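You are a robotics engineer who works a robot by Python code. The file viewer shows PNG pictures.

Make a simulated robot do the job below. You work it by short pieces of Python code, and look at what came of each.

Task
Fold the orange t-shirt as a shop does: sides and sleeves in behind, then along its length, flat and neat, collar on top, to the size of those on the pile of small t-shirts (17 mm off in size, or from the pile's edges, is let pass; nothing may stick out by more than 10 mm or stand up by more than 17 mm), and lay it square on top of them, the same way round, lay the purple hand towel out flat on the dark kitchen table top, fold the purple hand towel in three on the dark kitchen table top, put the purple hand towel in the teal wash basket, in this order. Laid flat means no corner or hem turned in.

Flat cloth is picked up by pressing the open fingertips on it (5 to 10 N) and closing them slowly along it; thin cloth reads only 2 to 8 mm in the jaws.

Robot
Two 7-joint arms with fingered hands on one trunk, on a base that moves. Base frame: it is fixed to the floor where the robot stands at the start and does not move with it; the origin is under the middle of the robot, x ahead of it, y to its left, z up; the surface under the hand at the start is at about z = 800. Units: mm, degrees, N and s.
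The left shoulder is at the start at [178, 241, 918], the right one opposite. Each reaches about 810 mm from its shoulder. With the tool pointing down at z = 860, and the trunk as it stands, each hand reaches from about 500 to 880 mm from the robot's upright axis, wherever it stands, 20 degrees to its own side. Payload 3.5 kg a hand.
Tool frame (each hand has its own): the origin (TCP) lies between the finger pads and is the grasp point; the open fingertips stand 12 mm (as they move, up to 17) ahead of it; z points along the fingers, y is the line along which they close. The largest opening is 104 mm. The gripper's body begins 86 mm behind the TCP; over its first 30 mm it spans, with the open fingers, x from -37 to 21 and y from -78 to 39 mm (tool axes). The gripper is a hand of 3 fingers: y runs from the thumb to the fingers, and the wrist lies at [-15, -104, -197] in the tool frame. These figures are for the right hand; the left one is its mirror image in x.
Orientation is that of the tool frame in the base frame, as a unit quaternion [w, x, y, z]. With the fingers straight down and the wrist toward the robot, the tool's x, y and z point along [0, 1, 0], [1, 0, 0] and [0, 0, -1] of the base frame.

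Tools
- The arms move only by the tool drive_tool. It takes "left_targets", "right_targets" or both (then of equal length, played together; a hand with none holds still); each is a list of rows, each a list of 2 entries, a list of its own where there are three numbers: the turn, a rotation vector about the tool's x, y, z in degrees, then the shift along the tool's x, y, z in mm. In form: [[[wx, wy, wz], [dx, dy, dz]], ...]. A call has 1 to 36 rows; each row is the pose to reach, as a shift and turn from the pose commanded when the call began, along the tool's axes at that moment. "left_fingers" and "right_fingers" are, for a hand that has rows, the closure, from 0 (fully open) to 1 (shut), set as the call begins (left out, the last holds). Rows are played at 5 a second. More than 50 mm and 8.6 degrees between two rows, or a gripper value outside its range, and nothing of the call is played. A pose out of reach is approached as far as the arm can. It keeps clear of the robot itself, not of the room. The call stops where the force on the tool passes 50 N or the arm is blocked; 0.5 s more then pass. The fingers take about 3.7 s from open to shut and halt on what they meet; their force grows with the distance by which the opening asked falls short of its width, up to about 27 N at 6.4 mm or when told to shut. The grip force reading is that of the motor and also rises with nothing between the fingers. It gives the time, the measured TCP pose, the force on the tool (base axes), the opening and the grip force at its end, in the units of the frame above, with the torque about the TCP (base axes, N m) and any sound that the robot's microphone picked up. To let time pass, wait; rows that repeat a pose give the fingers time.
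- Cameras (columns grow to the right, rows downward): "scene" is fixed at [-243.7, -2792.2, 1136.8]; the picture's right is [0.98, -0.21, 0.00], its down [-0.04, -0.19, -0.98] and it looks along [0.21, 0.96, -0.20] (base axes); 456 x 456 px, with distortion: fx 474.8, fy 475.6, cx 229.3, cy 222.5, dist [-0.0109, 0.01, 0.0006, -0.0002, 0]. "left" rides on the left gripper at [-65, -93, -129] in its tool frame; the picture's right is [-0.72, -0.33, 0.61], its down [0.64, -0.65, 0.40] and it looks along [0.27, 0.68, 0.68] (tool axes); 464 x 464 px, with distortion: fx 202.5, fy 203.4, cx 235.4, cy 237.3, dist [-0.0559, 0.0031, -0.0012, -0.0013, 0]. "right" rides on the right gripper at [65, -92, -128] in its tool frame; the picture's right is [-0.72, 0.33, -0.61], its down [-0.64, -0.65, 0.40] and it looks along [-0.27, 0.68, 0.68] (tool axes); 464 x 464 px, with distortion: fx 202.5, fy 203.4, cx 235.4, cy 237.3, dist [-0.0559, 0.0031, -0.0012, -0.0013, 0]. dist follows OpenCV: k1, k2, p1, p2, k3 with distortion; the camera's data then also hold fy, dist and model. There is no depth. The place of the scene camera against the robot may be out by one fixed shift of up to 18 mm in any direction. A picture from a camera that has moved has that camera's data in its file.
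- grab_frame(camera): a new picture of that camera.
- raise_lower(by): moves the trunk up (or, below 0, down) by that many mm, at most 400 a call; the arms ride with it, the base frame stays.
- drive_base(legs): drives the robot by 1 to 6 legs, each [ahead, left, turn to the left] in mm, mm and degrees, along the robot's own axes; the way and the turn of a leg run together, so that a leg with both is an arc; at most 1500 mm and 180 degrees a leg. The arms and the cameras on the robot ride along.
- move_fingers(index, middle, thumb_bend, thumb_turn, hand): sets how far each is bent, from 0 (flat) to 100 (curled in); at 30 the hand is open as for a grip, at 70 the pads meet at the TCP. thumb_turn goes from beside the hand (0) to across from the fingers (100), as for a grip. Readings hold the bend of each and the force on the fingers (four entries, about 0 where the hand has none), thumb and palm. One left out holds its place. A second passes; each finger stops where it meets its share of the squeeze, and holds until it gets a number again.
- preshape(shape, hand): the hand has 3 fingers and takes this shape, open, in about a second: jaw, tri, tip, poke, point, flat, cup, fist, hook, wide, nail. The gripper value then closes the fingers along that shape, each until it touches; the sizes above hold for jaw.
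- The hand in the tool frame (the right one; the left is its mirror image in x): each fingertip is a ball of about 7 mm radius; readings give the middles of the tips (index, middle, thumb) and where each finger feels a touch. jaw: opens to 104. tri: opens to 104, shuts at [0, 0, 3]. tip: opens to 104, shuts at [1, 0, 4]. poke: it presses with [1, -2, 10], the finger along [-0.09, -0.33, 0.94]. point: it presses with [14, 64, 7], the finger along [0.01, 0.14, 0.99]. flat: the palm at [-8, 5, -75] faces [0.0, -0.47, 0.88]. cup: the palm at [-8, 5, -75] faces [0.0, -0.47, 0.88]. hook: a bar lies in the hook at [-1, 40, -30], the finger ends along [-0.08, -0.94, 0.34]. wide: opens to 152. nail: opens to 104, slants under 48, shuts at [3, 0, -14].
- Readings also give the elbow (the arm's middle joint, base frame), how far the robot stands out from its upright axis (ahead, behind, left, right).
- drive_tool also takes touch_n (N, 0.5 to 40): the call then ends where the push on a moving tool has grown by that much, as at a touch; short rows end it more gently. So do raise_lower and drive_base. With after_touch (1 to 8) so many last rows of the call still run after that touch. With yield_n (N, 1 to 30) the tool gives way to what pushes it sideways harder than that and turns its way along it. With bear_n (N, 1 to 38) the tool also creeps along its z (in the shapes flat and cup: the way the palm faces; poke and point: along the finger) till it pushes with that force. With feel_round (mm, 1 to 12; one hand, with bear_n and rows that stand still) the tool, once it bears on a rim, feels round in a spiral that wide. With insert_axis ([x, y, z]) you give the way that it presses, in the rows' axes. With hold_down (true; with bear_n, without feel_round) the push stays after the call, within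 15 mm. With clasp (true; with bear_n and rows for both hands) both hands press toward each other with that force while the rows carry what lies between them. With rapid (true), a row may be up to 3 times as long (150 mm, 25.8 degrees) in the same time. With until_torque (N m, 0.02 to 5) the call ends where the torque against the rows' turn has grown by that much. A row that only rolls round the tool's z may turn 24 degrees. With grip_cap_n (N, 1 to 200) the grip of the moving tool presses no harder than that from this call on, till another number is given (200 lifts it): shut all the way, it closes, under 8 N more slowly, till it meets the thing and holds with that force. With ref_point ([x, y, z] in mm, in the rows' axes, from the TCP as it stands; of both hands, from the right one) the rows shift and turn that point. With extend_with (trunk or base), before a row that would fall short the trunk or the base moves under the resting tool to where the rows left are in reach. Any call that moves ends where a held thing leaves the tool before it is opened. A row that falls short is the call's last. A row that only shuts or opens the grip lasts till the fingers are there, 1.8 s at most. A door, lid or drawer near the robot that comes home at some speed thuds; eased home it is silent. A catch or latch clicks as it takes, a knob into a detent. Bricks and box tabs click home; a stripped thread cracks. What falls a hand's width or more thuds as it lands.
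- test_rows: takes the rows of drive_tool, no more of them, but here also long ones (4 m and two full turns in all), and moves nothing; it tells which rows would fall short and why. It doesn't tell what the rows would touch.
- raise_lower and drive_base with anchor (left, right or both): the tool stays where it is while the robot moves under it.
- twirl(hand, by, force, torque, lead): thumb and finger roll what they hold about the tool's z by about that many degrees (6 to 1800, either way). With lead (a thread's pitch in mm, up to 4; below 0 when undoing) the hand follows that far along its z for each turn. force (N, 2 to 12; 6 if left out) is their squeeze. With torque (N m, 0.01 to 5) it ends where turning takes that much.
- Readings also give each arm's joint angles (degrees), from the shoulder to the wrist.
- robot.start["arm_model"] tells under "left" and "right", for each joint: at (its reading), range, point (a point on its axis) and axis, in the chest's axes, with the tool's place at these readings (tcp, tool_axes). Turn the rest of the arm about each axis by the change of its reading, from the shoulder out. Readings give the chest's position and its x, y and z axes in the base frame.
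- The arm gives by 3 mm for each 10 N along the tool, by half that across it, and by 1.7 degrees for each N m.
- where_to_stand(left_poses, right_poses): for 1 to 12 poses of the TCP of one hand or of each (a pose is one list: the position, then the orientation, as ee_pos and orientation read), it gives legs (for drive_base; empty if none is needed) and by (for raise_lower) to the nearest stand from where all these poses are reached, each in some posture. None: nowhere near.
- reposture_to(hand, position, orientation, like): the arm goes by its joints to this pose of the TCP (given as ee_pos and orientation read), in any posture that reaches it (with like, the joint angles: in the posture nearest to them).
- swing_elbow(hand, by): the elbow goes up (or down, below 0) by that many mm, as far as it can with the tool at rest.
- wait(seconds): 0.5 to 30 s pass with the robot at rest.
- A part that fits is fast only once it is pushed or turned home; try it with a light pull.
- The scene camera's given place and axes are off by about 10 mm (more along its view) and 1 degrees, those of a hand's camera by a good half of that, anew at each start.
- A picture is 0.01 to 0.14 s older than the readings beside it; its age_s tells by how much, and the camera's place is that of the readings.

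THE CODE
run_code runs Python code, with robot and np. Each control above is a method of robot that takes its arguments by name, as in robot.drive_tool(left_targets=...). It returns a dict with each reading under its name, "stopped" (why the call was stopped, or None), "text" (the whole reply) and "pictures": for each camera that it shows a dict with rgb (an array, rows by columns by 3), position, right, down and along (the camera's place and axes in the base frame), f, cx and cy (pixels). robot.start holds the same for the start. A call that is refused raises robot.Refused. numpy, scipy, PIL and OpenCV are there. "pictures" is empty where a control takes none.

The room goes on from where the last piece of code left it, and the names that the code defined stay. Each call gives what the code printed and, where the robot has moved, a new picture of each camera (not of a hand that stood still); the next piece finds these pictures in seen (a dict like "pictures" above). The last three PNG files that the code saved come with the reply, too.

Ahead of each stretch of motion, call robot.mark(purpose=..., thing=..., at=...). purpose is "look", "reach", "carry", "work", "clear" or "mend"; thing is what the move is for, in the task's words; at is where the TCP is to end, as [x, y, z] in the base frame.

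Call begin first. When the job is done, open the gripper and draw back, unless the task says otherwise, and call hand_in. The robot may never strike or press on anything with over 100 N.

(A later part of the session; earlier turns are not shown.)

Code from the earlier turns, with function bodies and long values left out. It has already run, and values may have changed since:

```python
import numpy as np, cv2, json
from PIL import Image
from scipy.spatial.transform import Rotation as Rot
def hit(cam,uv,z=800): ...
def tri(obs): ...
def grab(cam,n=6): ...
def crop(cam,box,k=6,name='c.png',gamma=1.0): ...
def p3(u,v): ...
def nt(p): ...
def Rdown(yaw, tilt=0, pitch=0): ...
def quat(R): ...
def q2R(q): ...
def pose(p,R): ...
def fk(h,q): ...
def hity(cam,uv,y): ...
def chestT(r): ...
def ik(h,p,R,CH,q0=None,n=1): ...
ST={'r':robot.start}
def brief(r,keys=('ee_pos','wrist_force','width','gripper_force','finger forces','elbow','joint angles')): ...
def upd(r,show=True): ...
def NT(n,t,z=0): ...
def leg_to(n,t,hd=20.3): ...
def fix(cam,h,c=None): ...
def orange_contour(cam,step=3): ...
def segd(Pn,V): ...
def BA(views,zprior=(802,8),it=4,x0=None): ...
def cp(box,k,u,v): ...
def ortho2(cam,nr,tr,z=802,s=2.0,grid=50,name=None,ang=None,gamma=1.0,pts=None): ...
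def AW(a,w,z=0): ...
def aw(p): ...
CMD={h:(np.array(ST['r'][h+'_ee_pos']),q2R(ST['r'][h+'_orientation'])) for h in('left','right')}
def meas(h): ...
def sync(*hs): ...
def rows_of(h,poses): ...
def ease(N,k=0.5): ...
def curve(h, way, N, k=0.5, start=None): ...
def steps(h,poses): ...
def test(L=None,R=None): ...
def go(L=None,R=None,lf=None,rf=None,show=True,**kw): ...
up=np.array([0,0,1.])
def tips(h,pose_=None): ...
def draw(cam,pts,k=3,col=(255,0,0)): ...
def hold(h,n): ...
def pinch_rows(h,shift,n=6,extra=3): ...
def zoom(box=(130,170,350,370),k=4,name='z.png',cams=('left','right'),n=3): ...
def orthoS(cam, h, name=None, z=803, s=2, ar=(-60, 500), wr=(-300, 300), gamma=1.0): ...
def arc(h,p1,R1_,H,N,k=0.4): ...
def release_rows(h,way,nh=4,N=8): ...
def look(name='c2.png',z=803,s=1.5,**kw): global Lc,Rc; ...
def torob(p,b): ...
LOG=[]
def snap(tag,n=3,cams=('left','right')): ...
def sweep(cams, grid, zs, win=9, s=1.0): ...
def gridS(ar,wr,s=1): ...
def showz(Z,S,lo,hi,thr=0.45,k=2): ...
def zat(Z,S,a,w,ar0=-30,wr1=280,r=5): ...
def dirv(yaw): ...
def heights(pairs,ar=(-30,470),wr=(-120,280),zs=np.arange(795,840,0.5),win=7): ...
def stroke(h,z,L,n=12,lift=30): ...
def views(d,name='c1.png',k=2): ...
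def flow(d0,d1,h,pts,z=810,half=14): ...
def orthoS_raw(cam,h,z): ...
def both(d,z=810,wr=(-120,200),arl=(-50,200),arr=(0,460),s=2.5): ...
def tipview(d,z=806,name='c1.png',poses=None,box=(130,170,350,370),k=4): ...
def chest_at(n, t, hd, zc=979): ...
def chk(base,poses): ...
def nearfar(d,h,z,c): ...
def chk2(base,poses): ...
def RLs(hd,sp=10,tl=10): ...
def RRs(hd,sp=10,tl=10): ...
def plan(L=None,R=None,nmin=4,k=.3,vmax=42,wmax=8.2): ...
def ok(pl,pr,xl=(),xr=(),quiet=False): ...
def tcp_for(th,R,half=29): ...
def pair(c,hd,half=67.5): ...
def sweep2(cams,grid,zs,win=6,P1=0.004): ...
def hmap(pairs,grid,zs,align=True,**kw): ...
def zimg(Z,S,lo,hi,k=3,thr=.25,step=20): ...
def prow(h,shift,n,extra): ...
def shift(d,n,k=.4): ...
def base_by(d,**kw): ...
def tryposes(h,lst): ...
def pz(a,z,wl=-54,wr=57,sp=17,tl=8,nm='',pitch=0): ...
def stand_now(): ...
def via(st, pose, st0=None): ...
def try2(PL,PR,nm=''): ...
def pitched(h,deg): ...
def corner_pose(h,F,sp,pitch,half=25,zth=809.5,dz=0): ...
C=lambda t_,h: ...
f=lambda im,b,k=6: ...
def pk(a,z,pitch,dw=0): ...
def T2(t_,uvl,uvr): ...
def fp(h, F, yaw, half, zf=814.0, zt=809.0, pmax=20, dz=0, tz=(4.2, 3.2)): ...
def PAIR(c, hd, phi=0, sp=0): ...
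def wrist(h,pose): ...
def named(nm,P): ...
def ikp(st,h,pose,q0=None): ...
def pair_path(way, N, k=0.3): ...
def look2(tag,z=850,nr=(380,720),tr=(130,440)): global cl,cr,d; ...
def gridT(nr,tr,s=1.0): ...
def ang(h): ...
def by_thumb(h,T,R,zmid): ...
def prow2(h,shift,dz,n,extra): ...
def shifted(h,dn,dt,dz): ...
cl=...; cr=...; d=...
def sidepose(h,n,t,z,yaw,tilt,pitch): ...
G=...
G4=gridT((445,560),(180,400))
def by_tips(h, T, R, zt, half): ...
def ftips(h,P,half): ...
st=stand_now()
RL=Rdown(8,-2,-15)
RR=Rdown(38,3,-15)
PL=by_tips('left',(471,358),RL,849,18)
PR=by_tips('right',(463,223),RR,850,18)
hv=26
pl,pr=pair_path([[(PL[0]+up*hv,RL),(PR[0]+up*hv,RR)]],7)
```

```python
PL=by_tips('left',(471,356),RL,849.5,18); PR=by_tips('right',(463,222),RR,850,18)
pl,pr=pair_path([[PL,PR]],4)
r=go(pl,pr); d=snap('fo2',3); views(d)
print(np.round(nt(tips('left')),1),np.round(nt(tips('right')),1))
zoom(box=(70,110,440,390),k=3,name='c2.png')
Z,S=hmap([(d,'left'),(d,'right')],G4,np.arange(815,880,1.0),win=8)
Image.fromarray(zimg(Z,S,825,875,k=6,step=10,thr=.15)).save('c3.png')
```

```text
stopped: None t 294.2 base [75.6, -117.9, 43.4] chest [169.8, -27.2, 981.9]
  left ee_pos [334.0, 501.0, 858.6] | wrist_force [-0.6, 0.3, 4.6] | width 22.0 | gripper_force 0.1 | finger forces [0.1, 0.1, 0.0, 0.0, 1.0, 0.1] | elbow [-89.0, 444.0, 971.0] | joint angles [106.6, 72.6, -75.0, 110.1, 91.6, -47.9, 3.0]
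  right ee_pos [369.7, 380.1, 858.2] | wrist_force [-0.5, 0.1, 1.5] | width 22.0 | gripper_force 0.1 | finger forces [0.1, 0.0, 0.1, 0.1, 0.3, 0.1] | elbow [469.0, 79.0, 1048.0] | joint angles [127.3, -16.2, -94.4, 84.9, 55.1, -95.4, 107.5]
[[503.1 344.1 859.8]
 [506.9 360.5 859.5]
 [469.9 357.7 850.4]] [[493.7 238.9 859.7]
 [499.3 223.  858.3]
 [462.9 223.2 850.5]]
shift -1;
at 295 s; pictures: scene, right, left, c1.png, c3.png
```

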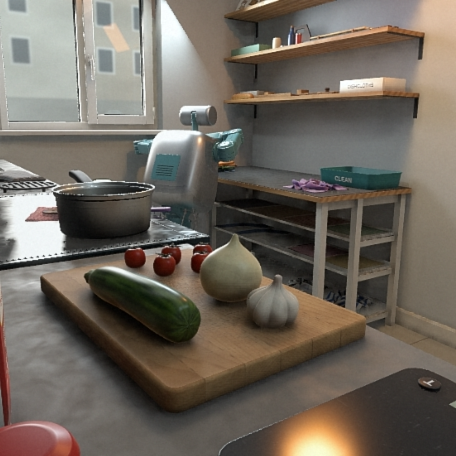

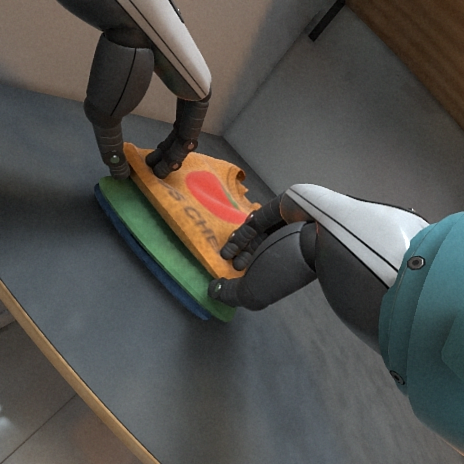

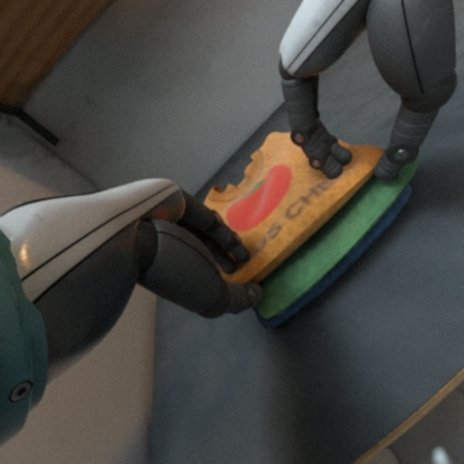

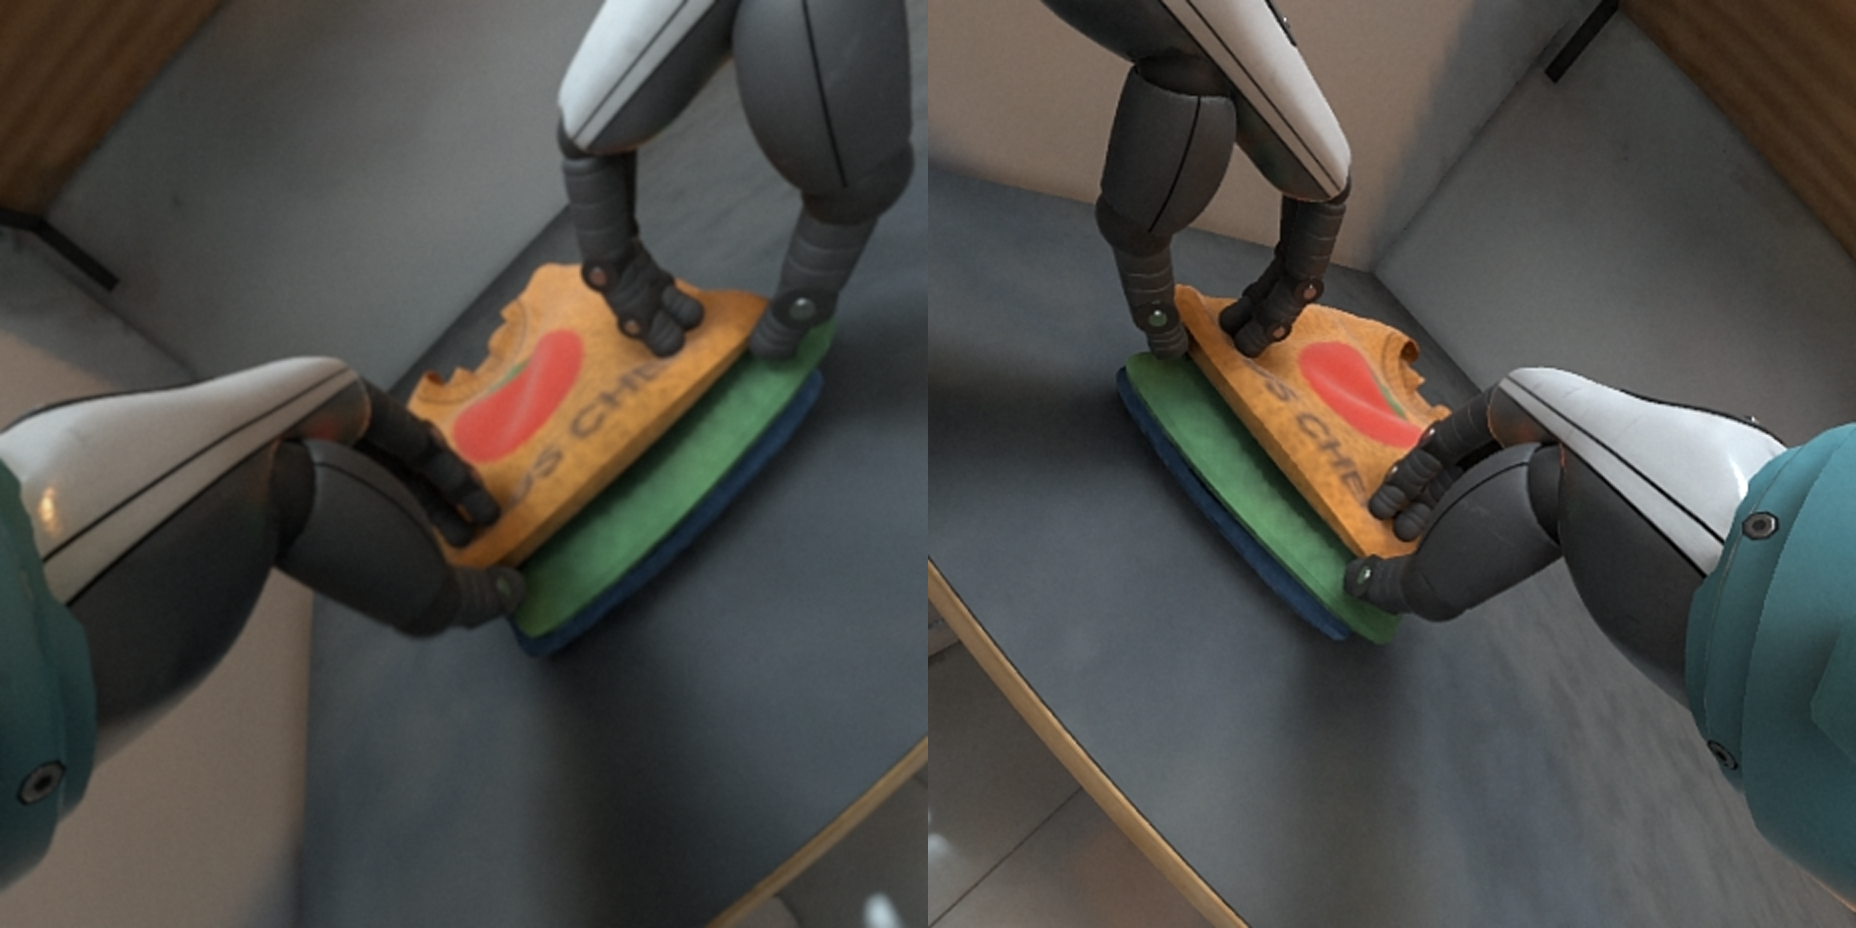

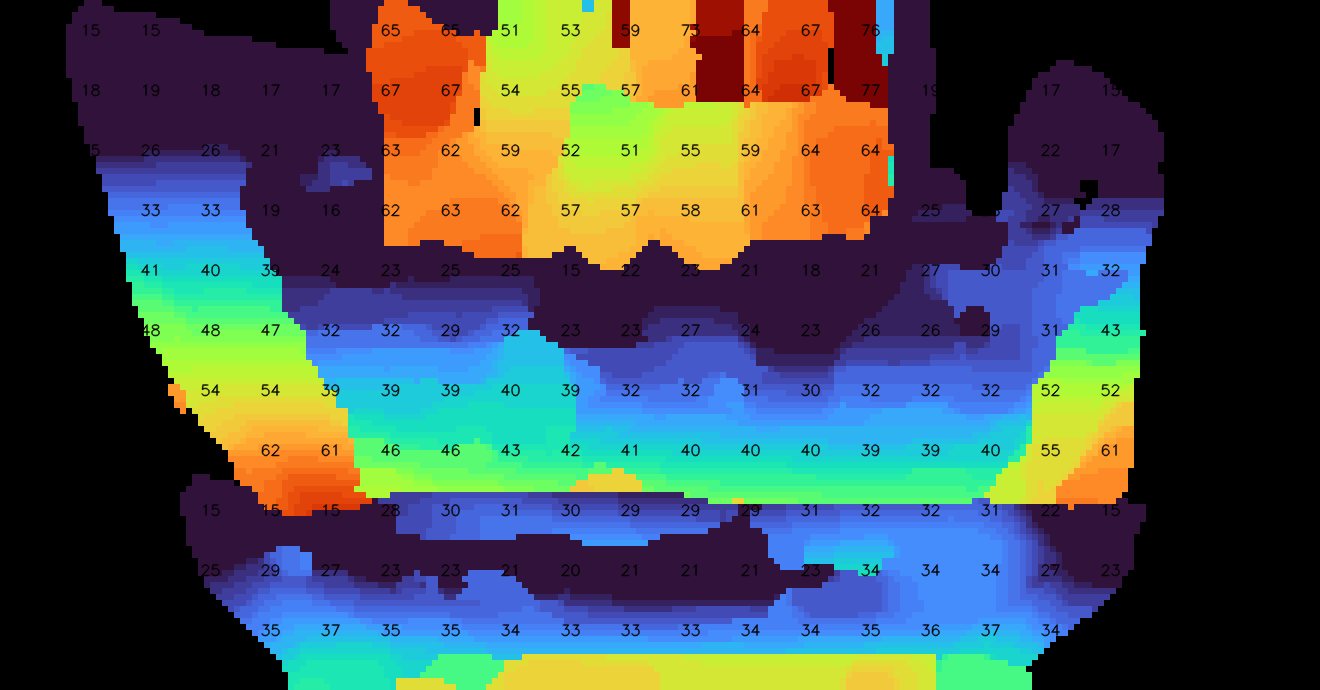

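```python
ims=[]
for h,o,box in(('left','right',(290,110,440,230)),('right','left',(70,110,220,230))):
    tp=tips(o); k=6
    g=tp[2:3].copy(); g[:,2]=833
    ims.append(draw(fix(d[h],h),np.vstack([tp,g]),k=k)[box[1]*k:box[3]*k,box[0]*k:box[2]*k])
Image.fromarray(np.hstack(ims)).save('c1.png')
print({k:v for k,v in ST['r'].items() if 'touch' in k or 'feel' in k})
```

```text
{'left_touch': [None, None, [-3.3, -21.6, 11.8]]}
at 295 s; pictures: c1.png
```

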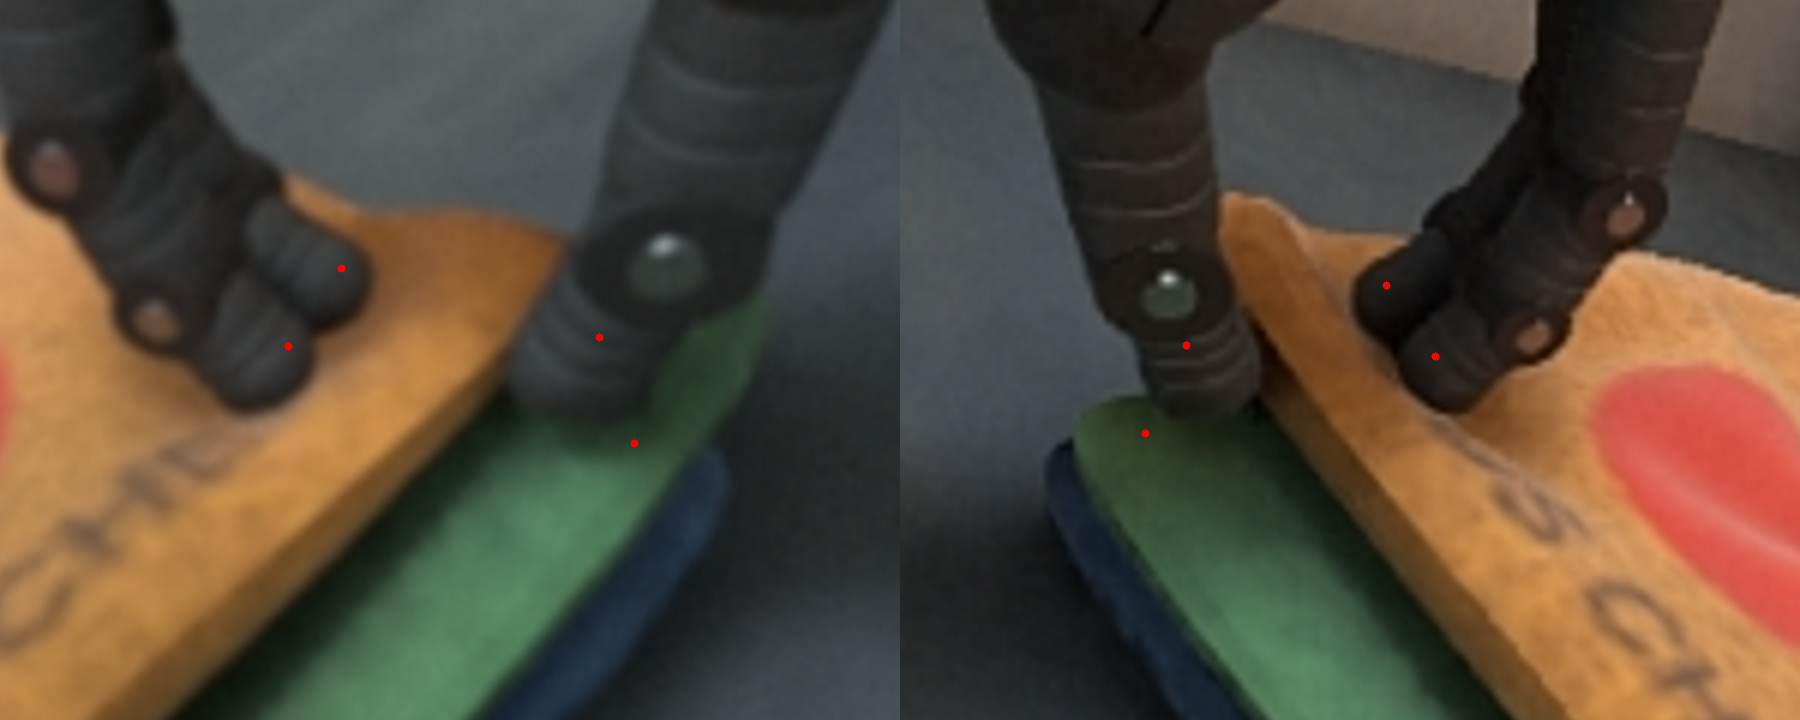

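```python
sync()
def prow3(h,shift,dz,n,extra):
    p,R=CMD[h]; dd=R[:,1]*[1,1,0]; return [(p+dd*shift*min(1,(i+1)/n)+up*dz,R) for i in range(n+extra)]
pl=prow3('left',5,2.5,4,3); pr=prow3('right',5,2.5,4,3)
r=go(pl,pr,lf=1,rf=1); d=snap('fo3',3); views(d)
print(np.round(nt(tips('left')),1),np.round(nt(tips('right')),1))
zoom(box=(70,110,440,390),k=2,name='c2.png')
```

```text
stopped: None t 296.5 base [75.6, -117.9, 43.4] chest [169.8, -27.3, 981.8]
  left ee_pos [339.2, 501.3, 861.4] | wrist_force [0.8, -0.5, 4.7] | width 0.0 | gripper_force 27.1 | finger forces [0.1, 0.0, 0.0, 0.0, 0.0, 0.0] | elbow [-84.0, 446.0, 972.0] | joint angles [106.9, 71.5, -74.7, 109.3, 91.4, -48.4, 3.4]
  right ee_pos [373.1, 383.3, 861.5] | wrist_force [-0.3, 2.0, 3.0] | width 0.0 | gripper_force 27.0 | finger forces [0.0, 0.1, 0.1, 0.1, 0.0, 0.0] | elbow [470.0, 79.0, 1048.0] | joint angles [127.4, -16.1, -94.2, 84.1, 55.0, -94.9, 106.6]
[[498.1 344.5 858.1]
 [501.9 361.  858.6]
 [482.9 351.9 855.2]] [[485.4 236.9 857.6]
 [492.2 219.5 857.1]
 [473.5 228.3 855. ]]
at 297 s; pictures: scene, right, left, c1.png, c2.png
```

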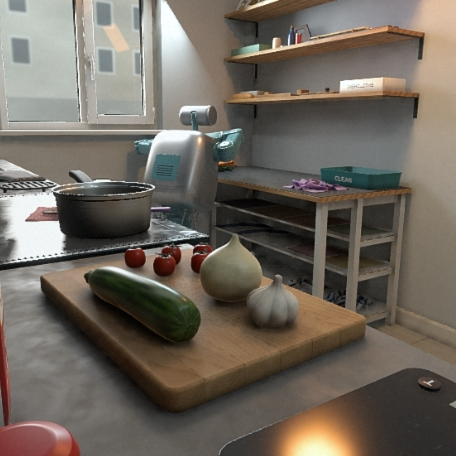

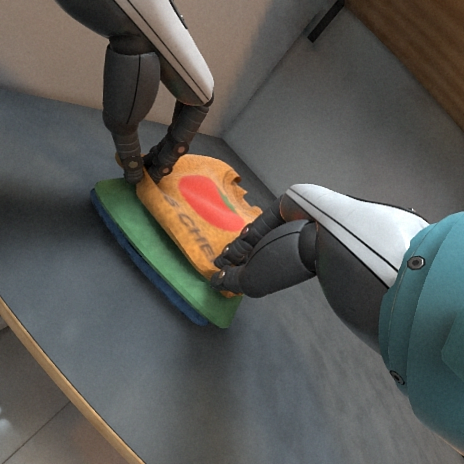

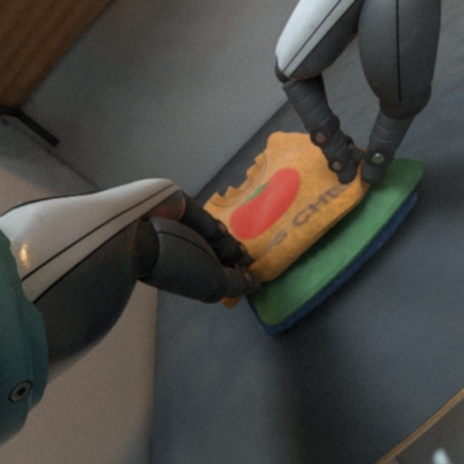

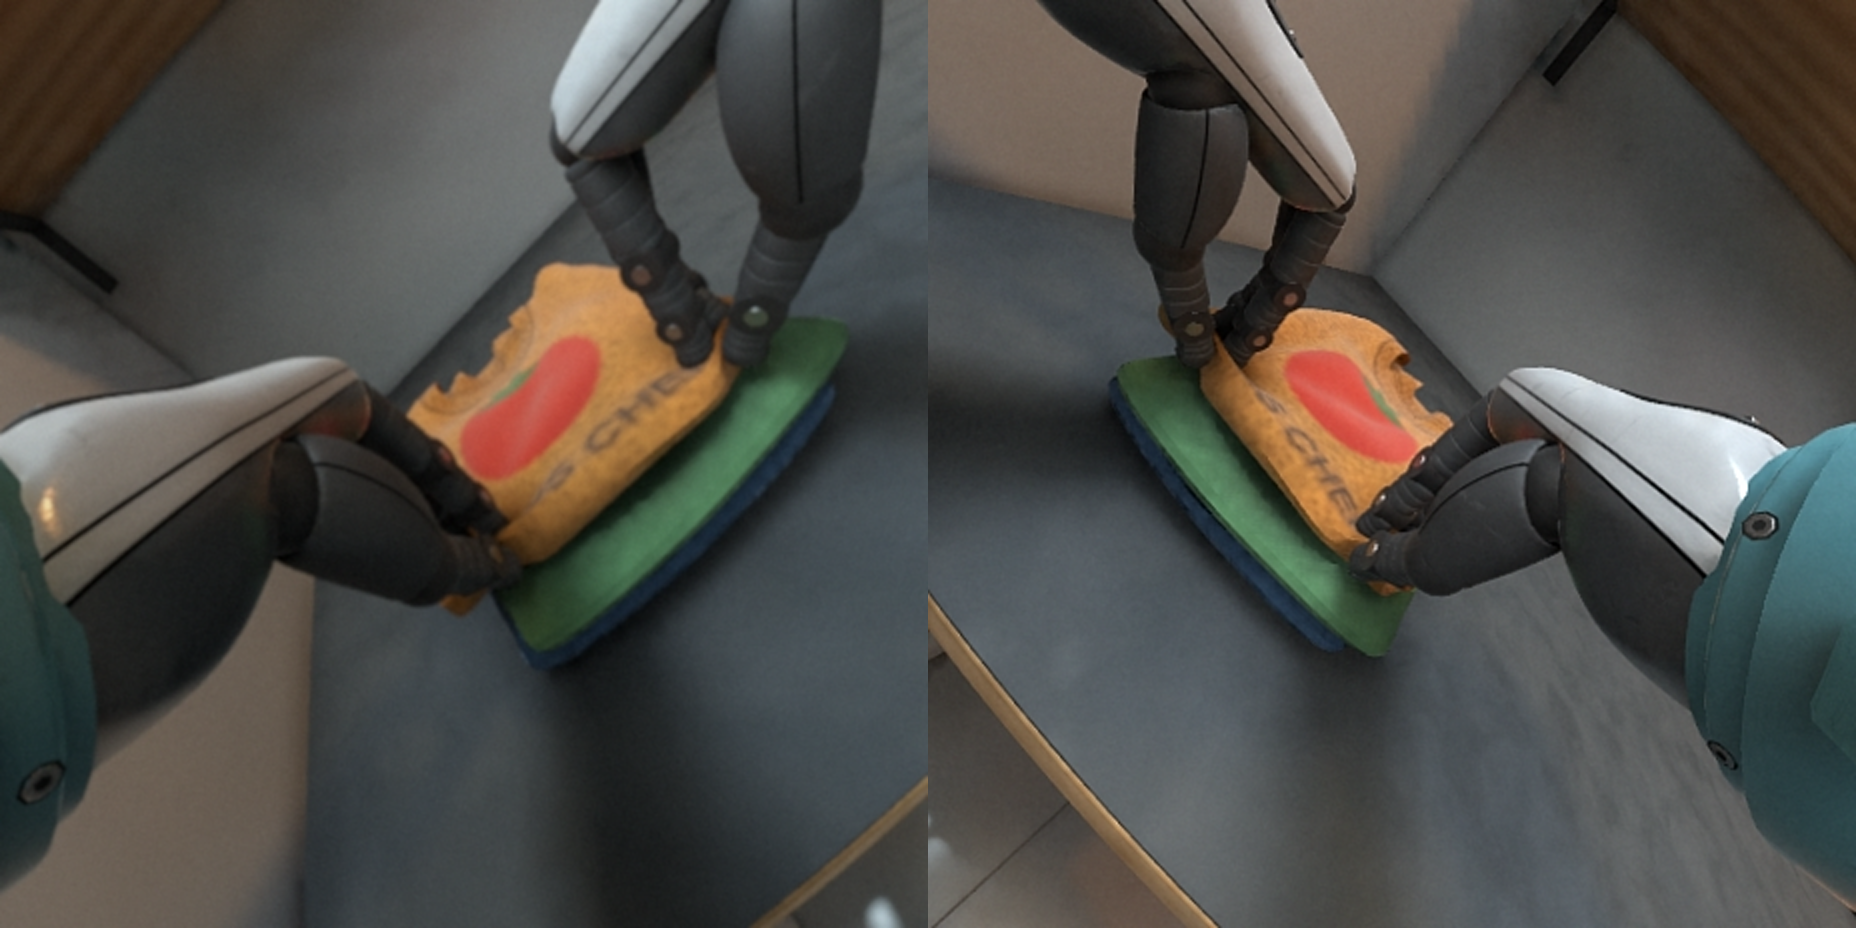

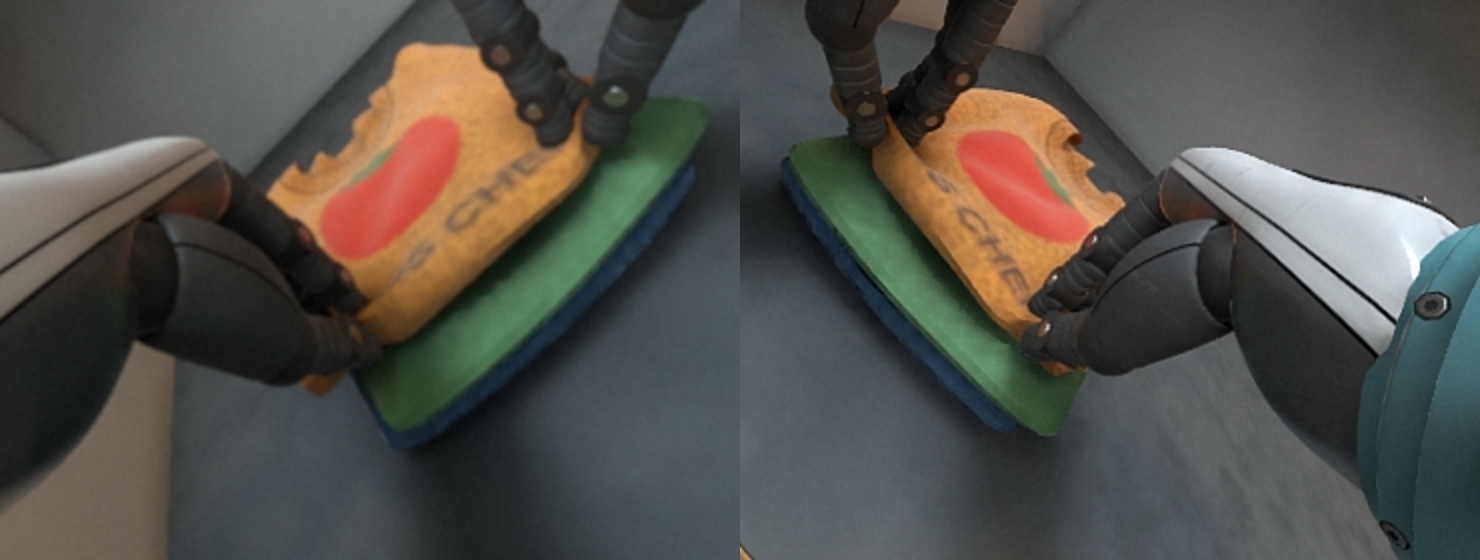

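```python
sync()
def turned(h,dn,dt,dz,a): return (CMD[h][0]+NT(dn,dt,dz),Rot.from_euler('z',a,degrees=True).as_matrix()@CMD[h][1])
robot.mark(purpose='mend',thing='orange t-shirt',at=turned('left',-22,-13,3,4)[0].tolist())
pl,pr=pair_path([[turned('left',-8,-7,7,2),turned('right',-3,-7,7,2)],[turned('left',-22,-13,5,4),turned('right',-12,-13,5,4)]],6)
if ok(pl,pr):
    r=go(pl,pr); look2('fo4',z=862,nr=(420,700),tr=(150,420))
    print(np.round(nt(tips('left')),1),np.round(nt(tips('right')),1))
    f1=[x for x in LOG if x['tag']=='fo1'][-1]
    a=[ortho2(fix(x[h],h),(420,700),(150,420),z=862,s=2.2) for x in(f1,d) for h in('left','right')]
    Image.fromarray(np.vstack([np.hstack(a[:2]),np.hstack(a[2:])])).save('c2.png')
```

```text
every row is in reach
stopped: None t 298.4 base [75.6, -117.9, 43.4] chest [170.1, -26.9, 981.7]
  left ee_pos [323.2, 481.9, 864.7] | wrist_force [1.3, 0.0, 2.4] | width 0.0 | gripper_force 26.3 | finger forces [0.0, 0.1, 0.0, 0.1, 0.0, 0.0] | elbow [-104.0, 438.0, 974.0] | joint angles [107.2, 75.6, -74.3, 117.8, 84.6, -48.9, 14.5]
  right ee_pos [367.5, 367.0, 865.0] | wrist_force [-0.4, 0.4, 0.4] | width 0.0 | gripper_force 27.1 | finger forces [0.1, 0.1, 0.1, 0.0, 0.0, 0.0] | elbow [485.0, 70.0, 1053.0] | joint angles [127.9, -12.8, -93.1, 91.3, 54.8, -95.1, 106.6]
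[[476.3 332.2 861.9]
 [479.6 349.  861.9]
 [462.7 339.1 858.6]] [[474.  223.7 861.1]
 [481.8 206.2 860.9]
 [462.7 214.3 858.6]]
at 298 s; pictures: scene, right, left, c1.png, c2.png
```

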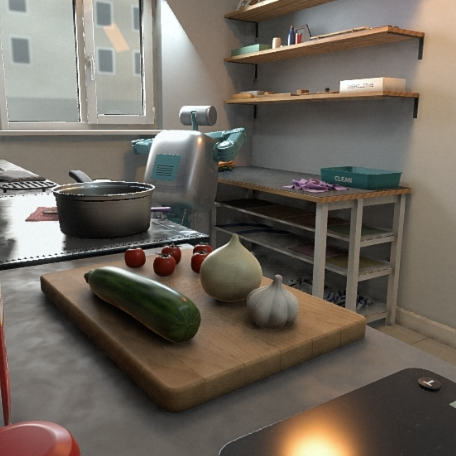

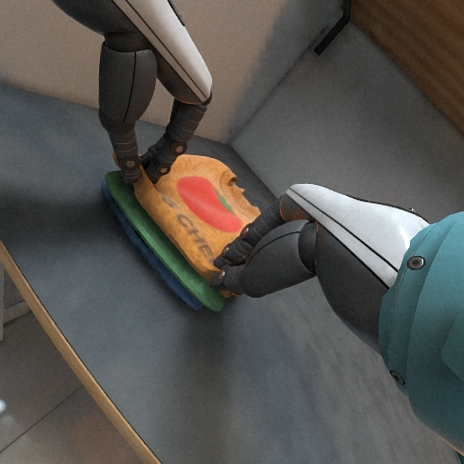

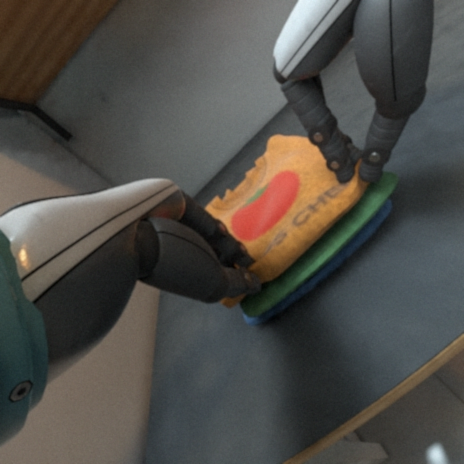

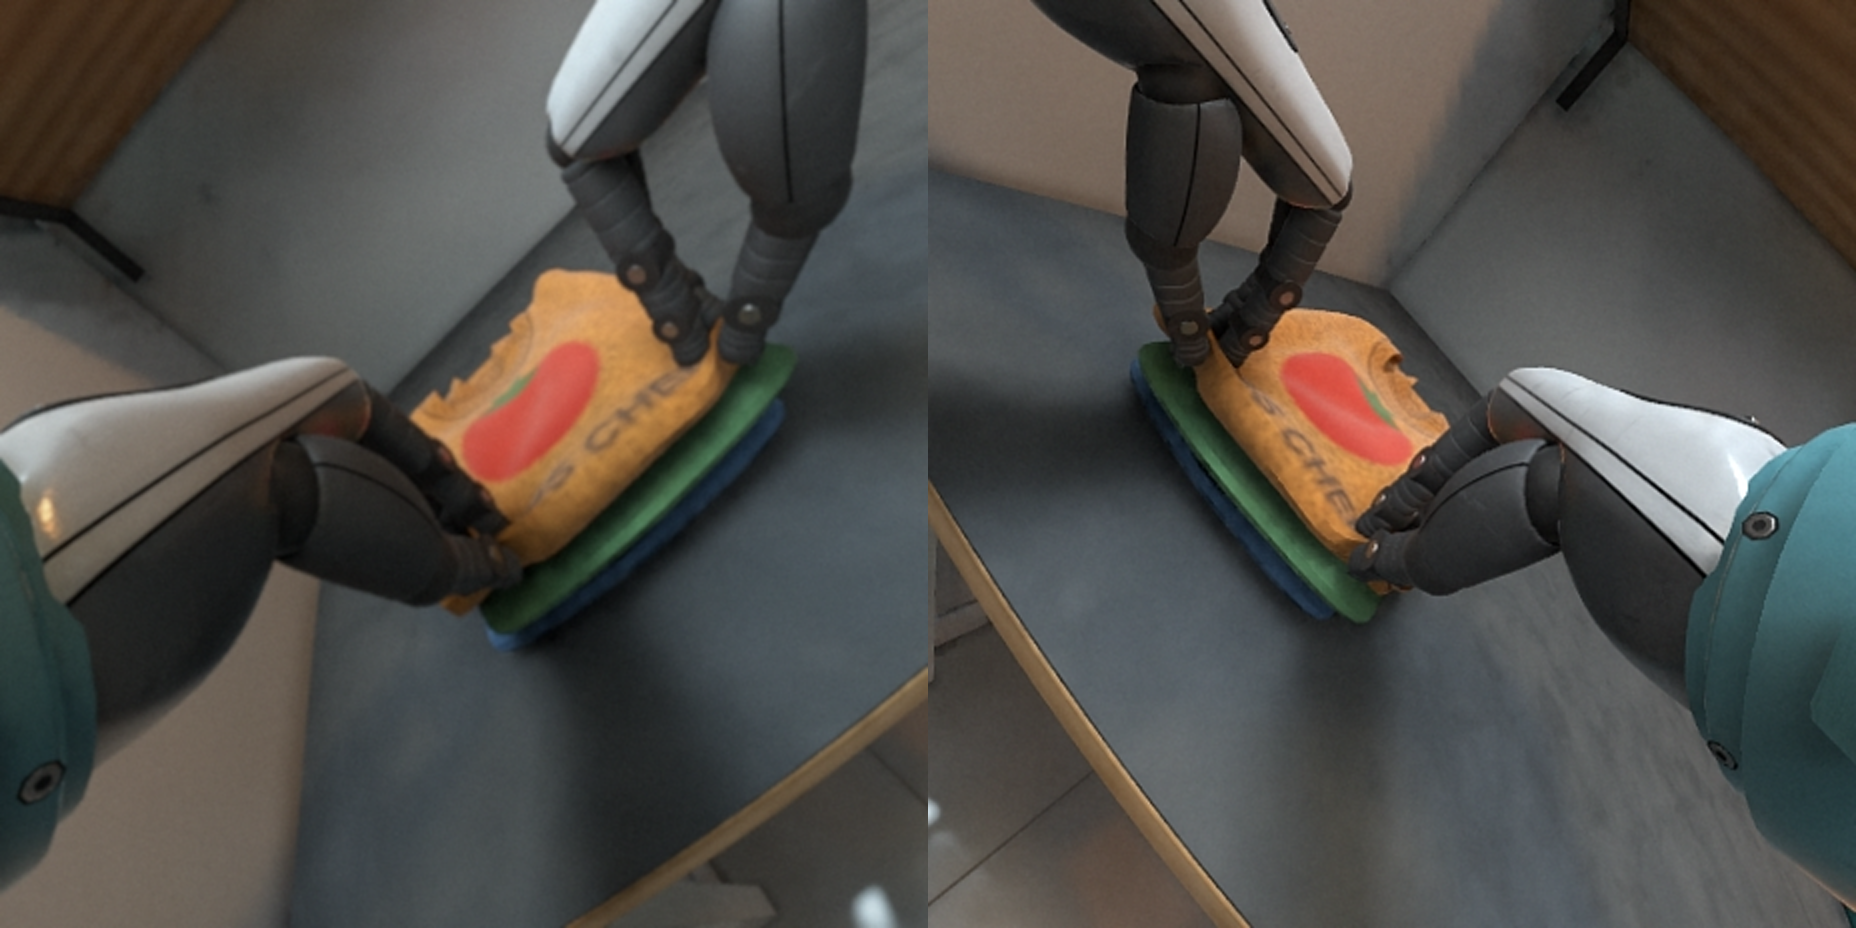

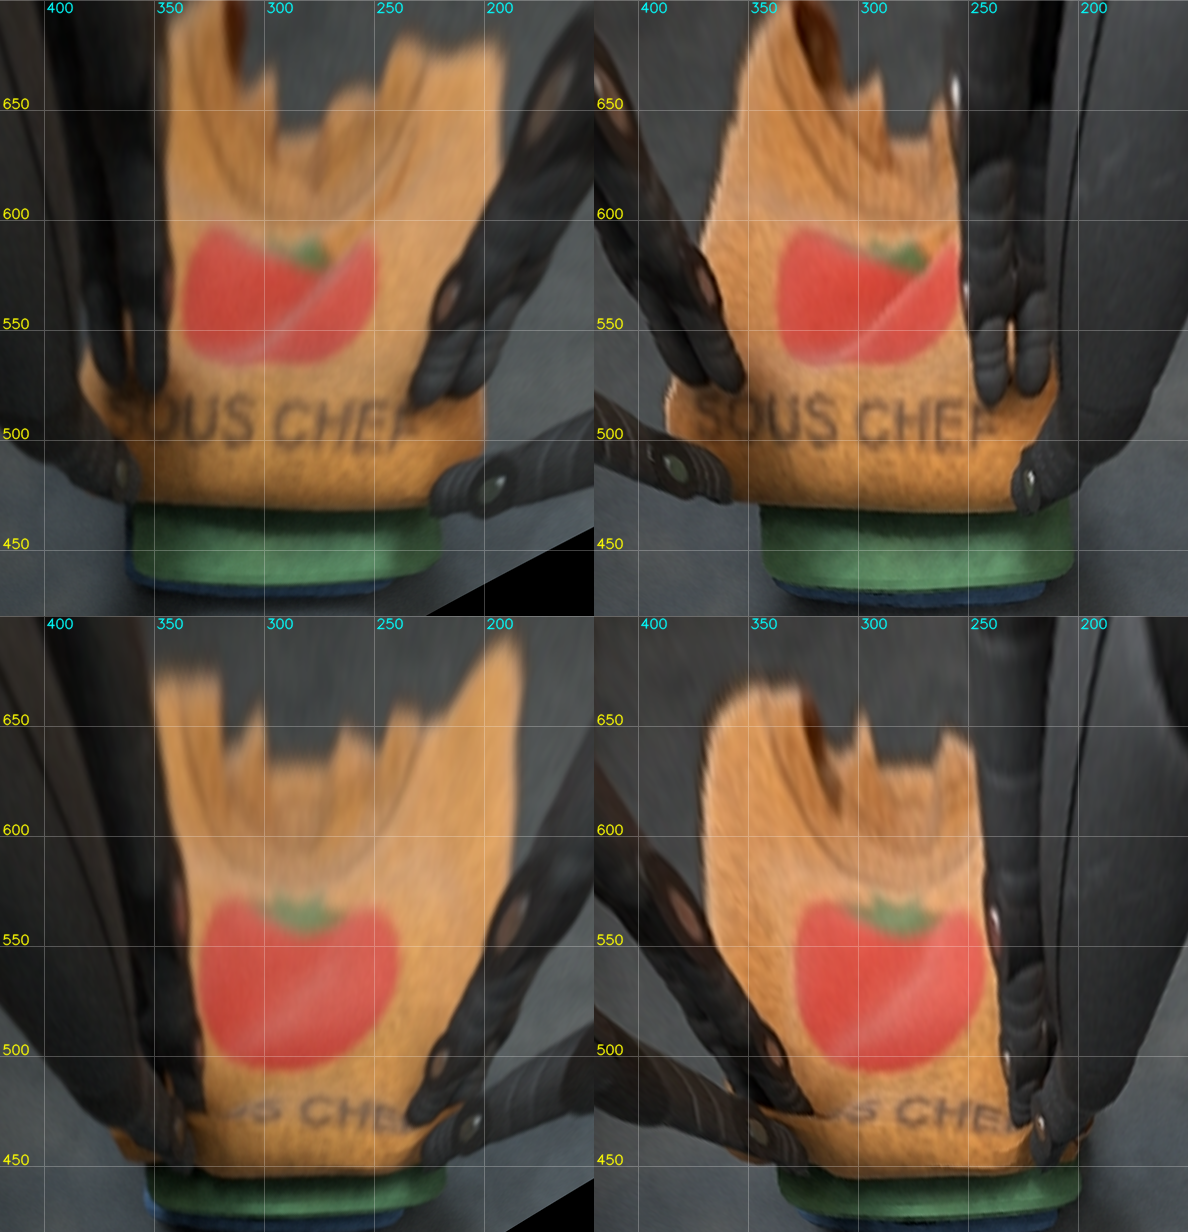

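```python
sync()
robot.mark(purpose='clear',thing='orange t-shirt',at=NT(540,345,950).tolist())
pl0=prow3('left',-10,0,4,0); pr0=prow3('right',-10,0,4,0)
sv=dict(CMD); CMD['left']=pl0[-1]; CMD['right']=pr0[-1]
way=[[shifted('left',0,0,32),shifted('right',0,0,32)],
     [sidepose('left',535,358,950,4,-4,14),sidepose('right',538,214,950,38,3,14)]]
pl,pr=pair_path(way,8); CMD.update(sv)
pl=pl0+pl; pr=pr0+pr
print(steps('left',pl),steps('right',pr))
for P in way:
    print([np.round(ikp(st,h,p)[2]).tolist() for h,p in zip(('left','right'),P)])
if ok(pl,pr):
    r=go(pl,pr,lf=0.72,rf=0.72); look2('fo5',z=855)
    print(nt(meas('left')[0]),nt(meas('right')[0]),nt(cl['position']),nt(cr['position']))
    Z,S=hmap([(d,'left'),(d,'right')],G,np.arange(815,895,1.5))
    Image.fromarray(zimg(Z,S,825,890,k=4,step=15)).save('c3.png')
```

```text
(np.float64(18.632242260202773), np.float64(5.615207590198541)) (np.float64(18.393605228684752), np.float64(5.305391557169399))
[[52.0, 447.0, 979.0], [477.0, -103.0, 1068.0]]
[[237.0, 390.0, 1051.0], [461.0, -89.0, 1072.0]]
every row is in reach
stopped: None t 301.2 base [75.6, -117.9, 43.4] chest [169.5, -27.2, 982.3]
  left ee_pos [377.3, 521.6, 949.5] | wrist_force [-0.1, 0.8, -1.7] | width 30.8 | gripper_force 0.0 | finger forces [0.0, 0.0, 0.1, 0.0, 0.1, 0.1] | elbow [91.0, 445.0, 1048.0] | joint angles [126.6, 36.5, -77.1, 61.0, 99.2, -93.4, -10.2]
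  right ee_pos [429.4, 387.0, 950.1] | wrist_force [0.5, -0.2, 0.3] | width 30.4 | gripper_force 0.1 | finger forces [0.0, 0.0, 0.1, 0.1, 0.0, 0.1] | elbow [456.0, 70.0, 1090.0] | joint angles [135.6, -16.7, -86.3, 43.6, 88.5, -92.6, 66.6]
[534.8 358.3 949.5] [537.  214.  950.1] [ 467.9  328.  1098.6] [ 462.4  246.4 1107.3]
shift 0;
at 301 s; pictures: scene, right, left, c1.png, c2.png, c3.png
```

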